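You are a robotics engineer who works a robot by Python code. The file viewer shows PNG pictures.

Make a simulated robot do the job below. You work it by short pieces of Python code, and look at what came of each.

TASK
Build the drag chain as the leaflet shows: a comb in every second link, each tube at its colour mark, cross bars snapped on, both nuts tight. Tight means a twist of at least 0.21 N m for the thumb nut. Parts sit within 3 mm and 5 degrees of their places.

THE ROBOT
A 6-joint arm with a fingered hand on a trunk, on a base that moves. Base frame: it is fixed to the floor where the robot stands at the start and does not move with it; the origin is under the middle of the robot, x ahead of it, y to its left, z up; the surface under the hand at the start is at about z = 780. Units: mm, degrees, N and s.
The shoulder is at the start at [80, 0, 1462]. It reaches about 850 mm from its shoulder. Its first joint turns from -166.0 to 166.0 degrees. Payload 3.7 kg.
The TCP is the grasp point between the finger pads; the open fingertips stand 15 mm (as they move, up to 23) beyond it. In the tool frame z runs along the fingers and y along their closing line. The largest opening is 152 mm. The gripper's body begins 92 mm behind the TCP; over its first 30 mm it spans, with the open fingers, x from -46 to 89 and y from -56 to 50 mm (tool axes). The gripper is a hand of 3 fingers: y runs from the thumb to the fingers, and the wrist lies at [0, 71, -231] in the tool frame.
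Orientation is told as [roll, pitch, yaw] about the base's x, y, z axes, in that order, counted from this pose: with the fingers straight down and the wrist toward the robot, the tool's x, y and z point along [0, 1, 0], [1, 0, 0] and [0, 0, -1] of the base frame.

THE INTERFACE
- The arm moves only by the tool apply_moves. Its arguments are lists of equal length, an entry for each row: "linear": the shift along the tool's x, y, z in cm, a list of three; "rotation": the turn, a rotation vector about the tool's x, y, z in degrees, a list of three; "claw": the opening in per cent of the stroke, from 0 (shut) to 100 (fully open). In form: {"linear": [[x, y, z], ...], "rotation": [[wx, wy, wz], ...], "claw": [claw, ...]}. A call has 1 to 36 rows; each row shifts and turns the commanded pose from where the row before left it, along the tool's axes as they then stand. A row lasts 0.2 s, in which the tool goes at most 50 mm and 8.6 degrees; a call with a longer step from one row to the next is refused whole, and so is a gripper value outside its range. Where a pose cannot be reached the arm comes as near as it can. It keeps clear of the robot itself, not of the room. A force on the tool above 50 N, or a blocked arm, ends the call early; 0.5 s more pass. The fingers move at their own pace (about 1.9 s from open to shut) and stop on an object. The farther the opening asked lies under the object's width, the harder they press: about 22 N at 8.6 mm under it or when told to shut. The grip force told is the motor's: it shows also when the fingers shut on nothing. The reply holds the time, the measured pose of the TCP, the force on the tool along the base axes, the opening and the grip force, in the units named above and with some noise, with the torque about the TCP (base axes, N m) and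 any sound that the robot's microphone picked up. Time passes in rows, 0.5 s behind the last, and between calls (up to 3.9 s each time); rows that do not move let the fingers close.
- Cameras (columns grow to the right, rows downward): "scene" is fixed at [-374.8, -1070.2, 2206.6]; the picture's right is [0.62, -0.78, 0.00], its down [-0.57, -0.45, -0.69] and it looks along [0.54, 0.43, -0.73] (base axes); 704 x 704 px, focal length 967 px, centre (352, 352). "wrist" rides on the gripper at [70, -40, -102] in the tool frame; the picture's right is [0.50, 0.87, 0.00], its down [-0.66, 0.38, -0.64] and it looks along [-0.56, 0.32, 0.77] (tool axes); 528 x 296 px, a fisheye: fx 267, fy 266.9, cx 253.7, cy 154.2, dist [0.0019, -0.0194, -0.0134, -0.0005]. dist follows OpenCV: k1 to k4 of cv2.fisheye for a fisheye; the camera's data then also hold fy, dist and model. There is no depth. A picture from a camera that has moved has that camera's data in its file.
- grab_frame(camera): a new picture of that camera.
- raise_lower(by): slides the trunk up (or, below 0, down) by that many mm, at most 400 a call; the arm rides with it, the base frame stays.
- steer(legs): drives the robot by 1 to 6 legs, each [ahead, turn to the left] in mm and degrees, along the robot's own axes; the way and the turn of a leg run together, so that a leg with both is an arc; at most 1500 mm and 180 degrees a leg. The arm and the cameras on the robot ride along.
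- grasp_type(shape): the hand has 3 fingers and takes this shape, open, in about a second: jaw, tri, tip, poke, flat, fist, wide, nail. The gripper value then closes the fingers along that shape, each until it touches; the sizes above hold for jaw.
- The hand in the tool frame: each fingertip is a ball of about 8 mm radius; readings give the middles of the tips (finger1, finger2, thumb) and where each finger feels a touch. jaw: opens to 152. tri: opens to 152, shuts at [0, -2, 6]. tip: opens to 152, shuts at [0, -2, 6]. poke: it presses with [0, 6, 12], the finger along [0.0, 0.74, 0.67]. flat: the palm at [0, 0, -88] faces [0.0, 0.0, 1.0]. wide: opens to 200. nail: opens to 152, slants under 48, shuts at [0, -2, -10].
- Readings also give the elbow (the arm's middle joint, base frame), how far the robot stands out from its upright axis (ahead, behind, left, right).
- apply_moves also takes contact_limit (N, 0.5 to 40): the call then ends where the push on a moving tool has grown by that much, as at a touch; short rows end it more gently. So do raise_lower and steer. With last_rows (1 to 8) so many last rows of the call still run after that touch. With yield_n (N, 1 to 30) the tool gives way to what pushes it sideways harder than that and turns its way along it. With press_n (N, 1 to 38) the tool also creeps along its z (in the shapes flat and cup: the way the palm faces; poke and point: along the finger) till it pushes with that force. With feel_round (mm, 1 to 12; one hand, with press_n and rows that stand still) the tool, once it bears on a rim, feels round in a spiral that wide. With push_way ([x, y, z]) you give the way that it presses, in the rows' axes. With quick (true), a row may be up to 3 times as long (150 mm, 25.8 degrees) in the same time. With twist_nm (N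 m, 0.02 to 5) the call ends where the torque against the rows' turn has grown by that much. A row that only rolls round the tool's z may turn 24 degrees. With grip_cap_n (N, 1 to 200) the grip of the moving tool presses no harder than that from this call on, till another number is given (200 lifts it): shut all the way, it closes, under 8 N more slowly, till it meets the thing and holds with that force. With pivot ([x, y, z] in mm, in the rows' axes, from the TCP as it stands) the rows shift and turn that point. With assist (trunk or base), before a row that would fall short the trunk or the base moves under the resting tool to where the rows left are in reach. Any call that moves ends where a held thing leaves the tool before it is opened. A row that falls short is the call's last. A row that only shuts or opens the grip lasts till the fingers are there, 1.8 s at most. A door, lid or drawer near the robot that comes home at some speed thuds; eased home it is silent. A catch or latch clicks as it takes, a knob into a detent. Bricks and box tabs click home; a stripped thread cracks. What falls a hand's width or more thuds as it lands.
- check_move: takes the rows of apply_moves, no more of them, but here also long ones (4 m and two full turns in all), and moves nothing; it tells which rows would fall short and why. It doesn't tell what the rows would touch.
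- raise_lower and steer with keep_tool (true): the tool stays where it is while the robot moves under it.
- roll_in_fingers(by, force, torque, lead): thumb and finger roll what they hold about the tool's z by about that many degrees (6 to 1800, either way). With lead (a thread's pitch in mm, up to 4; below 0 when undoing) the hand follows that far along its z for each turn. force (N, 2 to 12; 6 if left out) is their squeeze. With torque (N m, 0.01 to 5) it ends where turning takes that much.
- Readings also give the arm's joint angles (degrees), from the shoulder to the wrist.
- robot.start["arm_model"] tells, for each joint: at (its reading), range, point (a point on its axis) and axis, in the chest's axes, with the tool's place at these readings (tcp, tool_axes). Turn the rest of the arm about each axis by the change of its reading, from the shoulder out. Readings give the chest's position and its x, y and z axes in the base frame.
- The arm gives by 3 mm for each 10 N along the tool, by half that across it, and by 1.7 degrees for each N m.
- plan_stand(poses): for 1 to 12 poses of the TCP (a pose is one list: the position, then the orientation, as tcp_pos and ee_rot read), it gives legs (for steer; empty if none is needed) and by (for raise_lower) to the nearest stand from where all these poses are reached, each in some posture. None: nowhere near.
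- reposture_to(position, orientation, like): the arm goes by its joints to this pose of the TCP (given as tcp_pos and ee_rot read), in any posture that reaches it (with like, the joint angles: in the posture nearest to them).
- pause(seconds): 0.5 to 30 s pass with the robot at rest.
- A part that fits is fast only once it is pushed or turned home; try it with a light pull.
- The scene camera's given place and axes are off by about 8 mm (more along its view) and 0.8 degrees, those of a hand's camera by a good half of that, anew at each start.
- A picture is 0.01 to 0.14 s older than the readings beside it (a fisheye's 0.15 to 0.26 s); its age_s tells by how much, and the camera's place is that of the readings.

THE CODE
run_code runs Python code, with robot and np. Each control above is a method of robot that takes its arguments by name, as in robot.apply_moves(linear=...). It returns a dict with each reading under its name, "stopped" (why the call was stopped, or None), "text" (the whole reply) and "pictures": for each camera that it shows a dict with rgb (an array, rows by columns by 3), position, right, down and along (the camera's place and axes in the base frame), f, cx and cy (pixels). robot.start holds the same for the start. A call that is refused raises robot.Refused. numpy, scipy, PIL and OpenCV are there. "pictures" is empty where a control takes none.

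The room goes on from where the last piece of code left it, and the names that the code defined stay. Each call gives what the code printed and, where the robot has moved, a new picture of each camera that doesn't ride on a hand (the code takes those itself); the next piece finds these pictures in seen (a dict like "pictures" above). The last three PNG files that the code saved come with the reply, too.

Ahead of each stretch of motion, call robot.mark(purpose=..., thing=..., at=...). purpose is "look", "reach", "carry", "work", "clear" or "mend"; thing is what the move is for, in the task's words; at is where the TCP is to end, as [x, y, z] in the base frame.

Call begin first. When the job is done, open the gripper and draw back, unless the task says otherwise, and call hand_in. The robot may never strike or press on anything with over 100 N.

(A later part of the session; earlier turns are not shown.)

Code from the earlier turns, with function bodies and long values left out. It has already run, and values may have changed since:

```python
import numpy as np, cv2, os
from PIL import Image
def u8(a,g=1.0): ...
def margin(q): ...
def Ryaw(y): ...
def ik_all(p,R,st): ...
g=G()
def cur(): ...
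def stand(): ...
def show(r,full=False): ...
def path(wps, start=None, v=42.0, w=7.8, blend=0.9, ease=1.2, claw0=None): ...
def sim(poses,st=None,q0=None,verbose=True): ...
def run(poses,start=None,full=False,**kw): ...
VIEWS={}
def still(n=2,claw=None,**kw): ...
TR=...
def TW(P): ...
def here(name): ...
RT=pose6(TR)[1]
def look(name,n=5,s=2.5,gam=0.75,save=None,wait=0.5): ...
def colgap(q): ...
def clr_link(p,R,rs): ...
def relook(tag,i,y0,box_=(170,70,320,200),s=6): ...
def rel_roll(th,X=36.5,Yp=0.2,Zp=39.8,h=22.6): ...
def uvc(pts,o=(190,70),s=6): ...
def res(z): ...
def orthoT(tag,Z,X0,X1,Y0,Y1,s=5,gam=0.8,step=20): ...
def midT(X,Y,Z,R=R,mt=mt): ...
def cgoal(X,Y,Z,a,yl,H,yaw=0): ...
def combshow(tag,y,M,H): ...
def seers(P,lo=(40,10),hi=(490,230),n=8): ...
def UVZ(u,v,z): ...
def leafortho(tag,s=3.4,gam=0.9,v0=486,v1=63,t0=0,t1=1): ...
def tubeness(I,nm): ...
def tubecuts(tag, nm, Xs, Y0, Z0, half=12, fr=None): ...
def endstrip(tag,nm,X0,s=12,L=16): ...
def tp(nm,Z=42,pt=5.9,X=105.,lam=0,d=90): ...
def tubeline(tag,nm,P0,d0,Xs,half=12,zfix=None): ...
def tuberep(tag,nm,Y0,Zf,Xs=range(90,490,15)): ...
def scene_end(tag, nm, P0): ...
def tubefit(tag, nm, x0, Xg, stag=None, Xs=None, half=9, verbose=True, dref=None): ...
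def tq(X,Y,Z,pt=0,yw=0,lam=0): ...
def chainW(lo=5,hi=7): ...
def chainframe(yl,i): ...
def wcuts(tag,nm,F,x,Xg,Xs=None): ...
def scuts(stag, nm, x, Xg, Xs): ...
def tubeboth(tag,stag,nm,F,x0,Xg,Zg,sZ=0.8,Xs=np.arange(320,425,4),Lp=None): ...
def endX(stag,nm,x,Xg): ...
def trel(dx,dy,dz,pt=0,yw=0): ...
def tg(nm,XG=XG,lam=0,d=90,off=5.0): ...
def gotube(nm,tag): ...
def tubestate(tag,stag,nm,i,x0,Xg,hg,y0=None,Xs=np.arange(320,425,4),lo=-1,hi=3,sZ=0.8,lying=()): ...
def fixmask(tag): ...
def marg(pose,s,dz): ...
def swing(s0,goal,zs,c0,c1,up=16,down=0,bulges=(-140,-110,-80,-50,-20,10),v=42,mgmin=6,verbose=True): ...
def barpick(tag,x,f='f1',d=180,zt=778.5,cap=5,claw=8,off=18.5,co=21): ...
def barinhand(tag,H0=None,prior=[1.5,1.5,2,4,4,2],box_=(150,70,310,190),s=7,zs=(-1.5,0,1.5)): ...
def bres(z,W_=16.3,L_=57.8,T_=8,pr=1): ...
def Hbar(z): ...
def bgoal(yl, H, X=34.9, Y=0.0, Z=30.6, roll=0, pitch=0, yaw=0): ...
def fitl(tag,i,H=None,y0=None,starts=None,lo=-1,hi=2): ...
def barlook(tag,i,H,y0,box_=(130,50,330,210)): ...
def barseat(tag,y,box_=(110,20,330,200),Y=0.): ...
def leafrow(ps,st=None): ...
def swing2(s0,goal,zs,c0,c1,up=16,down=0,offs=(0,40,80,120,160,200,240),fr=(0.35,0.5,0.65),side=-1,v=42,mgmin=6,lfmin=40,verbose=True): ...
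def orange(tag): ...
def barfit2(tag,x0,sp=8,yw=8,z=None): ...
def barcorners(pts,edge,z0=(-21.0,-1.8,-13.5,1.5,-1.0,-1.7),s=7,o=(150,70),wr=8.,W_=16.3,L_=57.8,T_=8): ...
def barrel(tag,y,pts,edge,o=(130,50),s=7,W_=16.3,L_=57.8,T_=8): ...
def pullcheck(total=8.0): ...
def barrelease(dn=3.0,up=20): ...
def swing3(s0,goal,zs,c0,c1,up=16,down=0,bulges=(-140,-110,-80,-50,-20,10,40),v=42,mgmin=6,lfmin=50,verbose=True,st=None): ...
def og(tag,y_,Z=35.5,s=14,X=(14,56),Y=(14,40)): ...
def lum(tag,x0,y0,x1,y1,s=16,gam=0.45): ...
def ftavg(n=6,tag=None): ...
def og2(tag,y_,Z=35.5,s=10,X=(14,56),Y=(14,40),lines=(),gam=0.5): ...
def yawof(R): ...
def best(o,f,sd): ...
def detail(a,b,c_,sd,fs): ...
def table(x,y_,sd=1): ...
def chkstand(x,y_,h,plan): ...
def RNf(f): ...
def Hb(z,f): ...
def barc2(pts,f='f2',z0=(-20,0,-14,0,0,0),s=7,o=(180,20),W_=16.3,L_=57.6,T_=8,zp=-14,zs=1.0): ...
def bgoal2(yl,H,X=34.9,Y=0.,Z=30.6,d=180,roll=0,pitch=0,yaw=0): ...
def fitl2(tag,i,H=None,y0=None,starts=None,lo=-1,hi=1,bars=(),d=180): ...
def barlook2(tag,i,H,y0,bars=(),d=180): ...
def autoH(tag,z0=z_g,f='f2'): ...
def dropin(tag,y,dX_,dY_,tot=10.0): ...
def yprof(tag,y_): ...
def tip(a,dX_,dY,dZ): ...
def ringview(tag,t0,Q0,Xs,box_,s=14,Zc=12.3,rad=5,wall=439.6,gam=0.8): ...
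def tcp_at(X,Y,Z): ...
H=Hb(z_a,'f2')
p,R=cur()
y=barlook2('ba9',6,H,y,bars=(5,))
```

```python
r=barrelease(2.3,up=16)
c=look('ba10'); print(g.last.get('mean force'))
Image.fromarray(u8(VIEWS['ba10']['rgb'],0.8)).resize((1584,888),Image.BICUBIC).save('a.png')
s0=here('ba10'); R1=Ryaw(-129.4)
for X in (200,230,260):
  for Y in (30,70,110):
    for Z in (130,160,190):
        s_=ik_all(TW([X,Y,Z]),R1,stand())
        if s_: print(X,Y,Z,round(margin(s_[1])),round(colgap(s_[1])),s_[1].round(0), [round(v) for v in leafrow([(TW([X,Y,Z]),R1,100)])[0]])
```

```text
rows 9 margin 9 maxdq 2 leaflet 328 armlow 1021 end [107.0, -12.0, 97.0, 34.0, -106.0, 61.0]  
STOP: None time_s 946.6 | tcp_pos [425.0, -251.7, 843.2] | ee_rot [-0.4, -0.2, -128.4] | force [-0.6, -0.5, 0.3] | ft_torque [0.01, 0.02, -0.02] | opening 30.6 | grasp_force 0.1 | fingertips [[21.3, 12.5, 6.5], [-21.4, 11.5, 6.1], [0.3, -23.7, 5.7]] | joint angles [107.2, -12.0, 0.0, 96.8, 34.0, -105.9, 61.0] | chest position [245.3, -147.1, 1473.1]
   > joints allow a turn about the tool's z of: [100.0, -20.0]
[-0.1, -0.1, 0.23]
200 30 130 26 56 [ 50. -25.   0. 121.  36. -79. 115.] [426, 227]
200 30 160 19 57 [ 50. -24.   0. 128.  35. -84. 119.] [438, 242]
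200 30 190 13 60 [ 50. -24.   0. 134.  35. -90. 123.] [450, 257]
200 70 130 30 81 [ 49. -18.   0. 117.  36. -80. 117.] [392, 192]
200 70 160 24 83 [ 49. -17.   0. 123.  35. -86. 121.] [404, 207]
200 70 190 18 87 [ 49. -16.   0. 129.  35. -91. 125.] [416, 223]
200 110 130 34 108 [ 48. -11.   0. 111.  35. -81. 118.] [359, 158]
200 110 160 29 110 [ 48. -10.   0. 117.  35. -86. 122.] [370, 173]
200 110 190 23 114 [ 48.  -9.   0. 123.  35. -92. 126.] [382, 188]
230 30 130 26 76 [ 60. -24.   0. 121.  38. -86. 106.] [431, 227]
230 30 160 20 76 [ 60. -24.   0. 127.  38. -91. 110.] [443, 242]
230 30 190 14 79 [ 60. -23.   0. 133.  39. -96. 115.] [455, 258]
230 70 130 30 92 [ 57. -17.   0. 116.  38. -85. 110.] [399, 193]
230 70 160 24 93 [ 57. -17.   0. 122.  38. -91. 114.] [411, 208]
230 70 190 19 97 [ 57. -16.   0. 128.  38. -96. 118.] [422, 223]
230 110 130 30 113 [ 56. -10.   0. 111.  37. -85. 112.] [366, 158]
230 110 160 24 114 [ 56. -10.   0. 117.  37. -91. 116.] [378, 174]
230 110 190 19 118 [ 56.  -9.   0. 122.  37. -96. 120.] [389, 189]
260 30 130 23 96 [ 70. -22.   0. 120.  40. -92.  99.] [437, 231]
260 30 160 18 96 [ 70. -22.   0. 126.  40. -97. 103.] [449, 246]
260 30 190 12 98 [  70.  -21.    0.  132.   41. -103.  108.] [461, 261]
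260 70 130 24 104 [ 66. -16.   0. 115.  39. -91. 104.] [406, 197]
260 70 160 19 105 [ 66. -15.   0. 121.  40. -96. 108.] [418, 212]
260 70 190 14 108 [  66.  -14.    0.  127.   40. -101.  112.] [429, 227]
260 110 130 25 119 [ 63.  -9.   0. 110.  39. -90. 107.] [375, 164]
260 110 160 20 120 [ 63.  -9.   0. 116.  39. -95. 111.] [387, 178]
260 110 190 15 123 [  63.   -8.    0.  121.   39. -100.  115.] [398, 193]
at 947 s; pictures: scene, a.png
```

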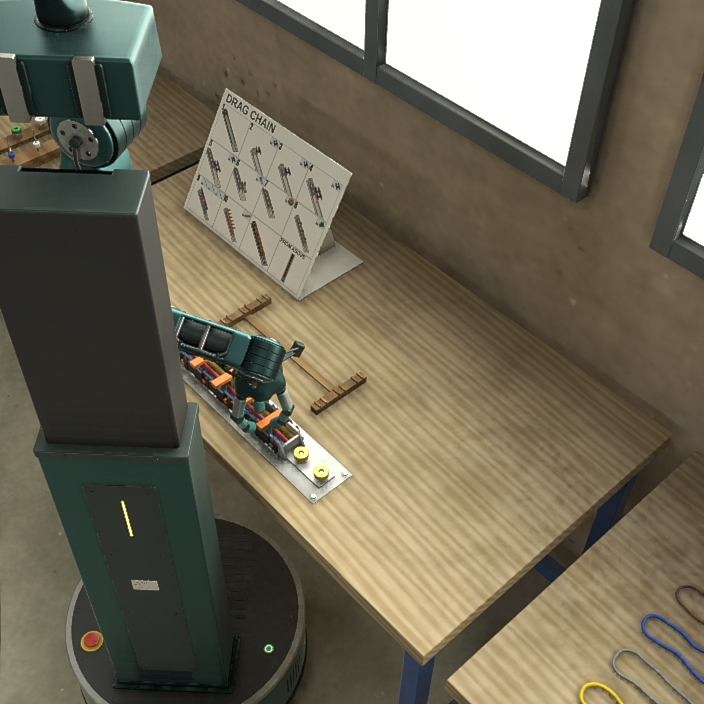

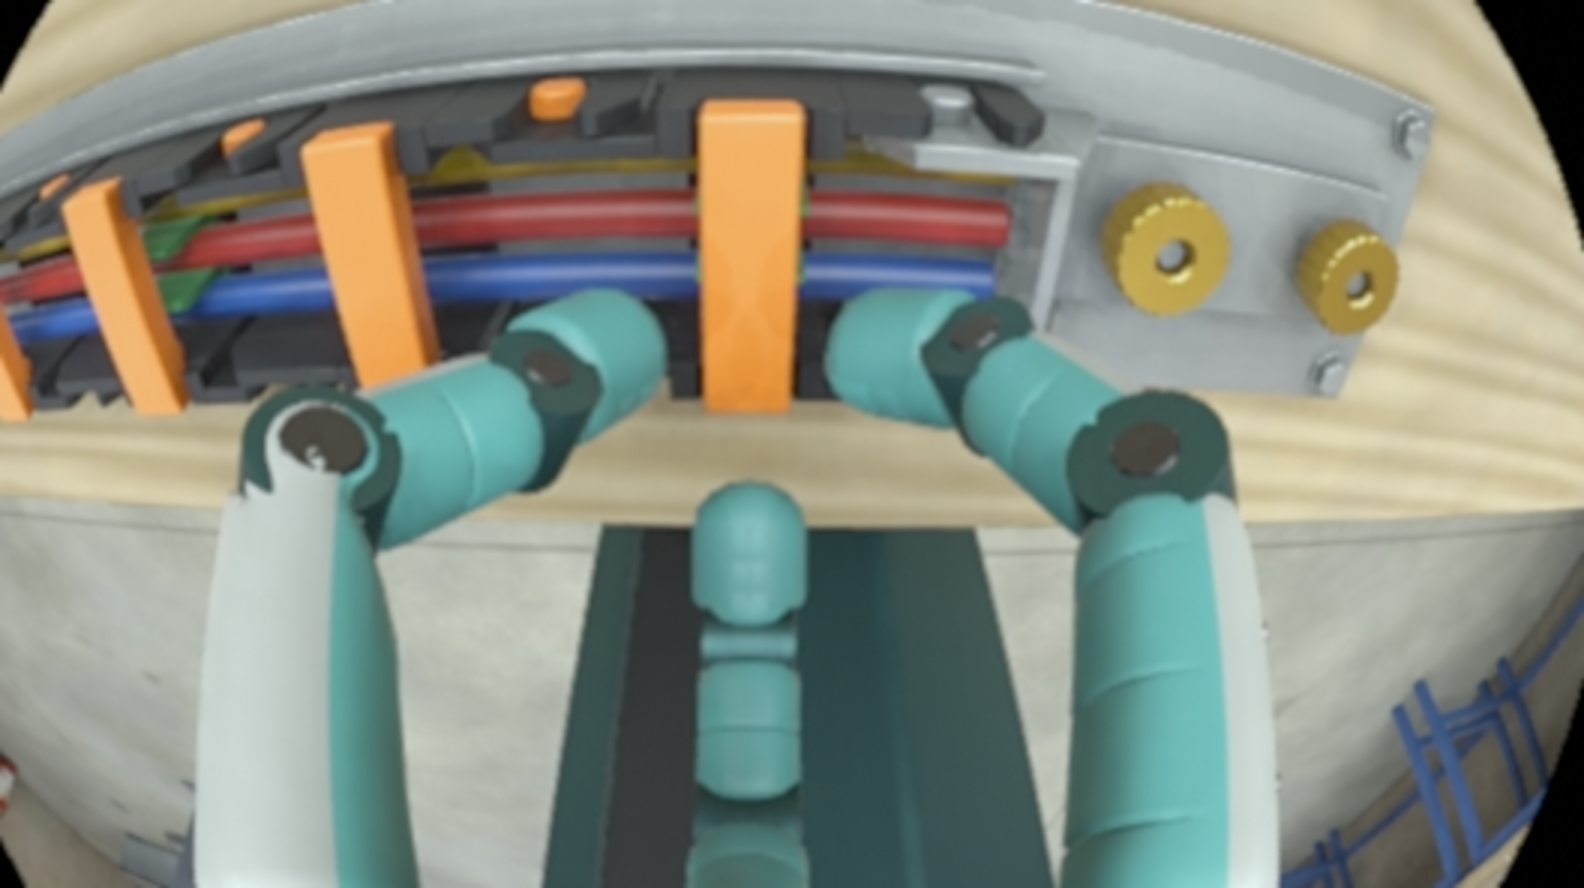

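```python
p,R=s0
goal=(TW([240,50,165]),R1,100)
ps=path([(TW([372,-8,80]),R,28),(TW([310,24,126]),R1,64),goal],start=s0,v=28,blend=1.0)
q,bad=sim(ps); print([round(colgap(ik_all(p_,R_,stand())[1])) for p_,R_,c_ in ps],[round(margin(ik_all(p_,R_,stand())[1])) for p_,R_,c_ in ps])
for p_,R_,c_ in ps: print(((p_-TR[:3])@RT).round(0),round(c_))
assert not bad
robot.mark(purpose='clear',thing='drag chain',at=goal[0].round(1).tolist())
r=run(ps,start=s0)
c=look('fin1',n=8)
Image.fromarray(u8(VIEWS['fin1']['rgb'],0.8)).resize((1584,888),Image.BICUBIC).save('a.png')
Image.fromarray(np.vstack([orthoT('fin1',35.5,-90,240,-50,50,s=5),orthoT('fin1',35.5,210,540,-50,50,s=5)])).save('b.png')
```

```text
rows 10 margin 9 maxdq 6 leaflet 229 armlow 1044 end [62.0, -20.0, 126.0, 39.0, -94.0, 111.0]  
[117, 121, 125, 127, 125, 117, 109, 100, 93, 90] [9, 9, 9, 11, 12, 14, 16, 19, 21, 21]
[378. -15.  68.] 24
[365.  -5.  84.] 32
[349.   4.  97.] 41
[334.  12. 109.] 50
[318.  20. 120.] 60
[301.  27. 131.] 69
[283.  34. 141.] 78
[265.  41. 151.] 87
[247.  47. 161.] 96
[240.  50. 165.] 100
STOP: None time_s 949.6 | tcp_pos [516.2, -122.1, 948.5] | ee_rot [-0.2, -0.1, -128.9] | force [-0.5, -0.3, 0.3] | ft_torque [-0.03, 0.03, 0.03] | opening 108.1 | grasp_force 0.1 | fingertips [[55.6, 31.6, 7.0], [-54.9, 31.5, 6.3], [-0.3, -65.1, 5.4]] | joint angles [61.9, -19.4, 0.0, 125.5, 38.8, -94.1, 110.6] | chest position [245.4, -147.1, 1473.1]
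   > joints allow a turn about the tool's z of: [40.0, -30.0]
at 950 s; pictures: scene, a.png, b.png
```

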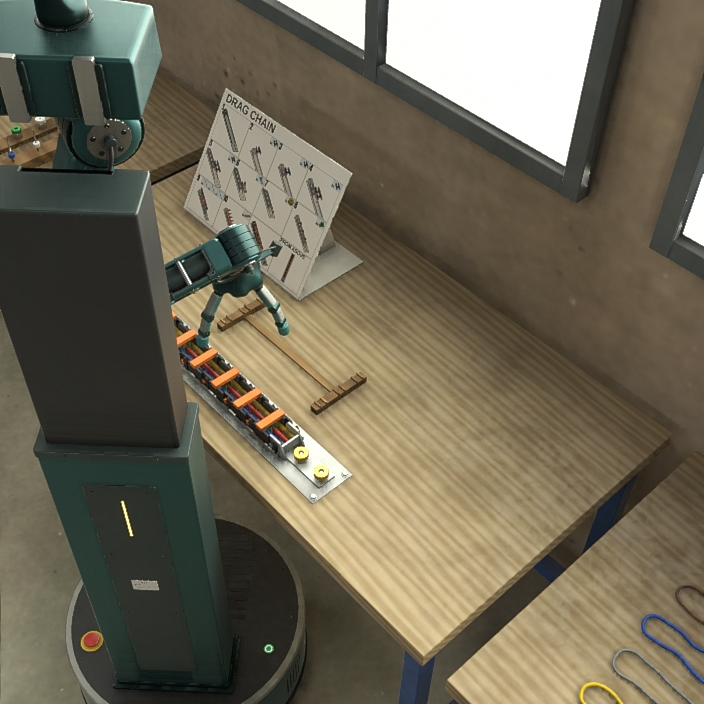

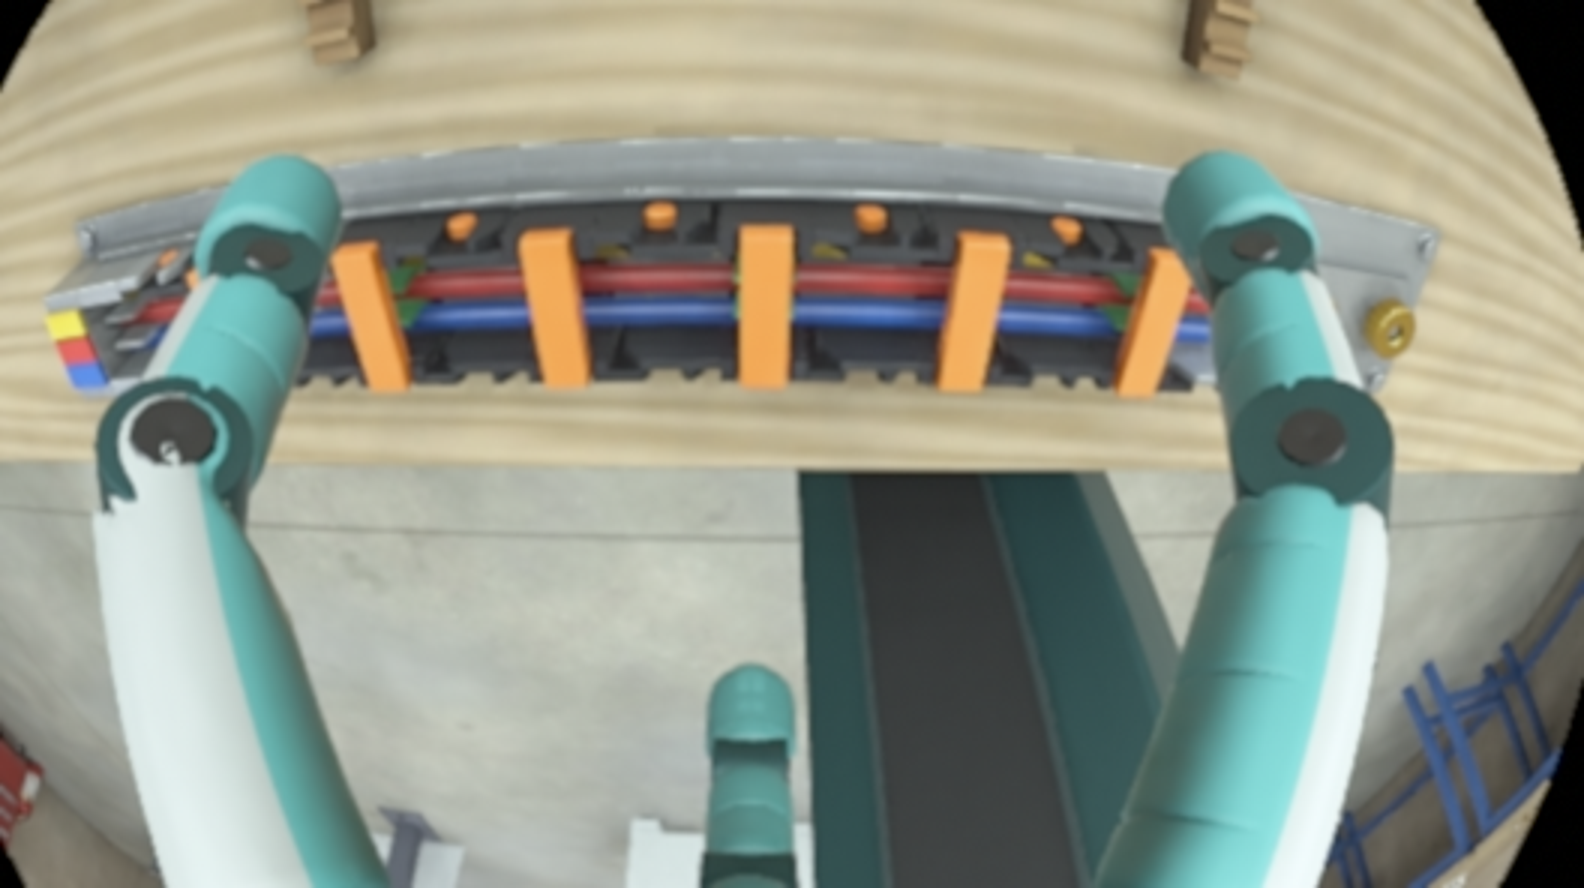

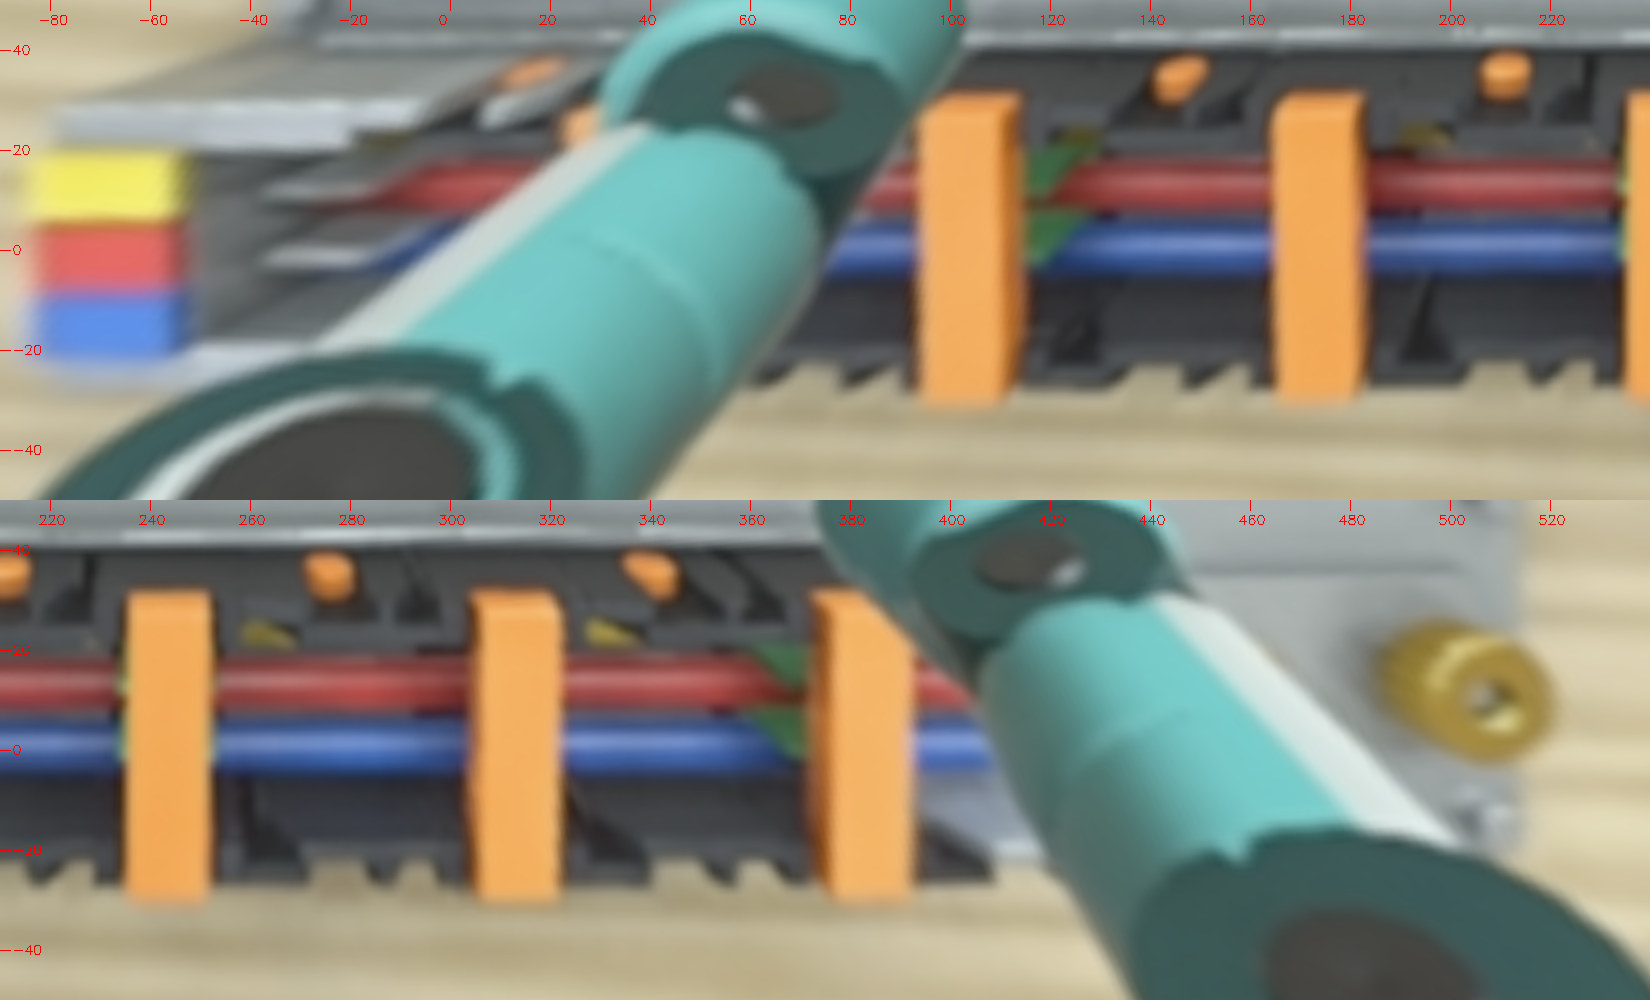

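```python
a0=robot.start['pictures']['scene']['rgb']; a1=robot.grab_frame(camera='scene')['pictures']['scene']['rgb']
Image.fromarray(np.hstack([a0,a1]).astype(np.uint8)).save('a.png')
Image.fromarray(a1[290:520,160:390].astype(np.uint8)).resize((1150,1150),Image.BICUBIC).save('b.png')
print(list(VIEWS.keys())[:40], g.last['opening'])
```

```text
['start', 't1', 't2', 'S', 'l0', 'l1', 'l2', 'b0', 'b1', 'b2', 'b3', 'p1a', 'p1b', 'p1c', 'p1d', 'p1e', 'p1f', 'p1g', 'p1h', 'p1i', 'p1j', 'p1k', 'p1z', 'e1', 'e2', 'p2a', 'p2b', 'p2c', 'p2d', 'p2e', 'p2f', 'p2z', 'f1', 'f2', 'p3a', 'p3b', 'p3c', 'p3z', 'a0', 'a1'] 148.9
at 950 s; pictures: a.png, b.png
```

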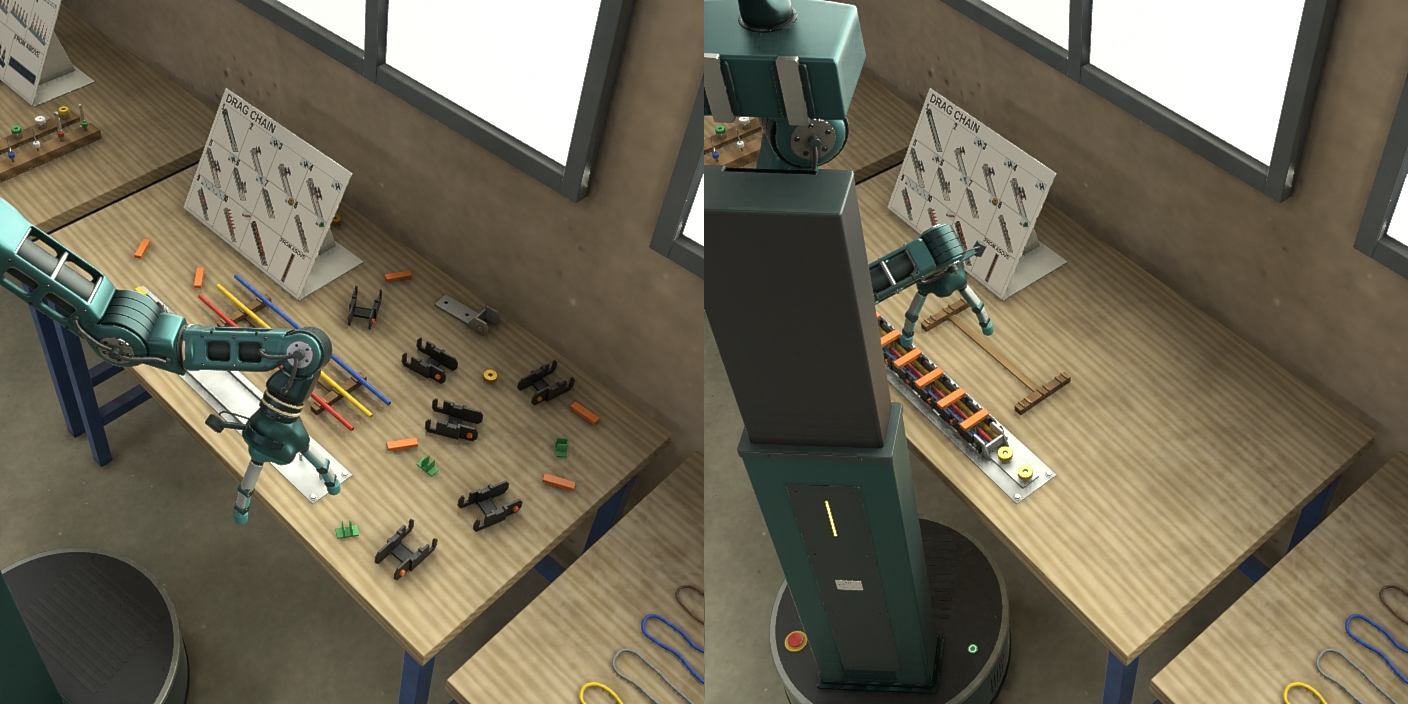

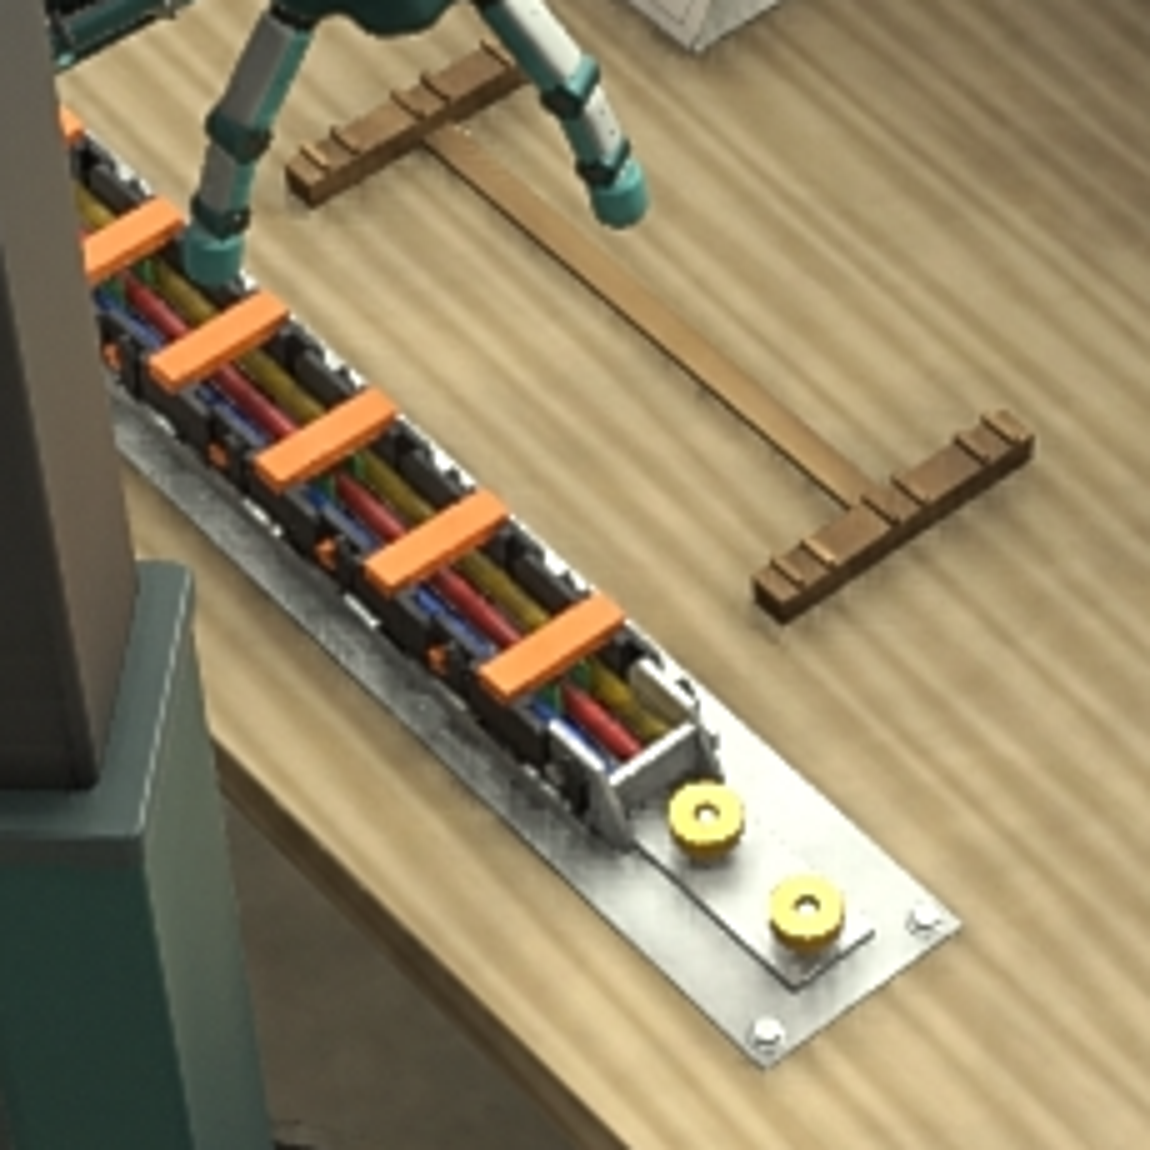

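Request:
hand_in()

```text
Handed in.
```

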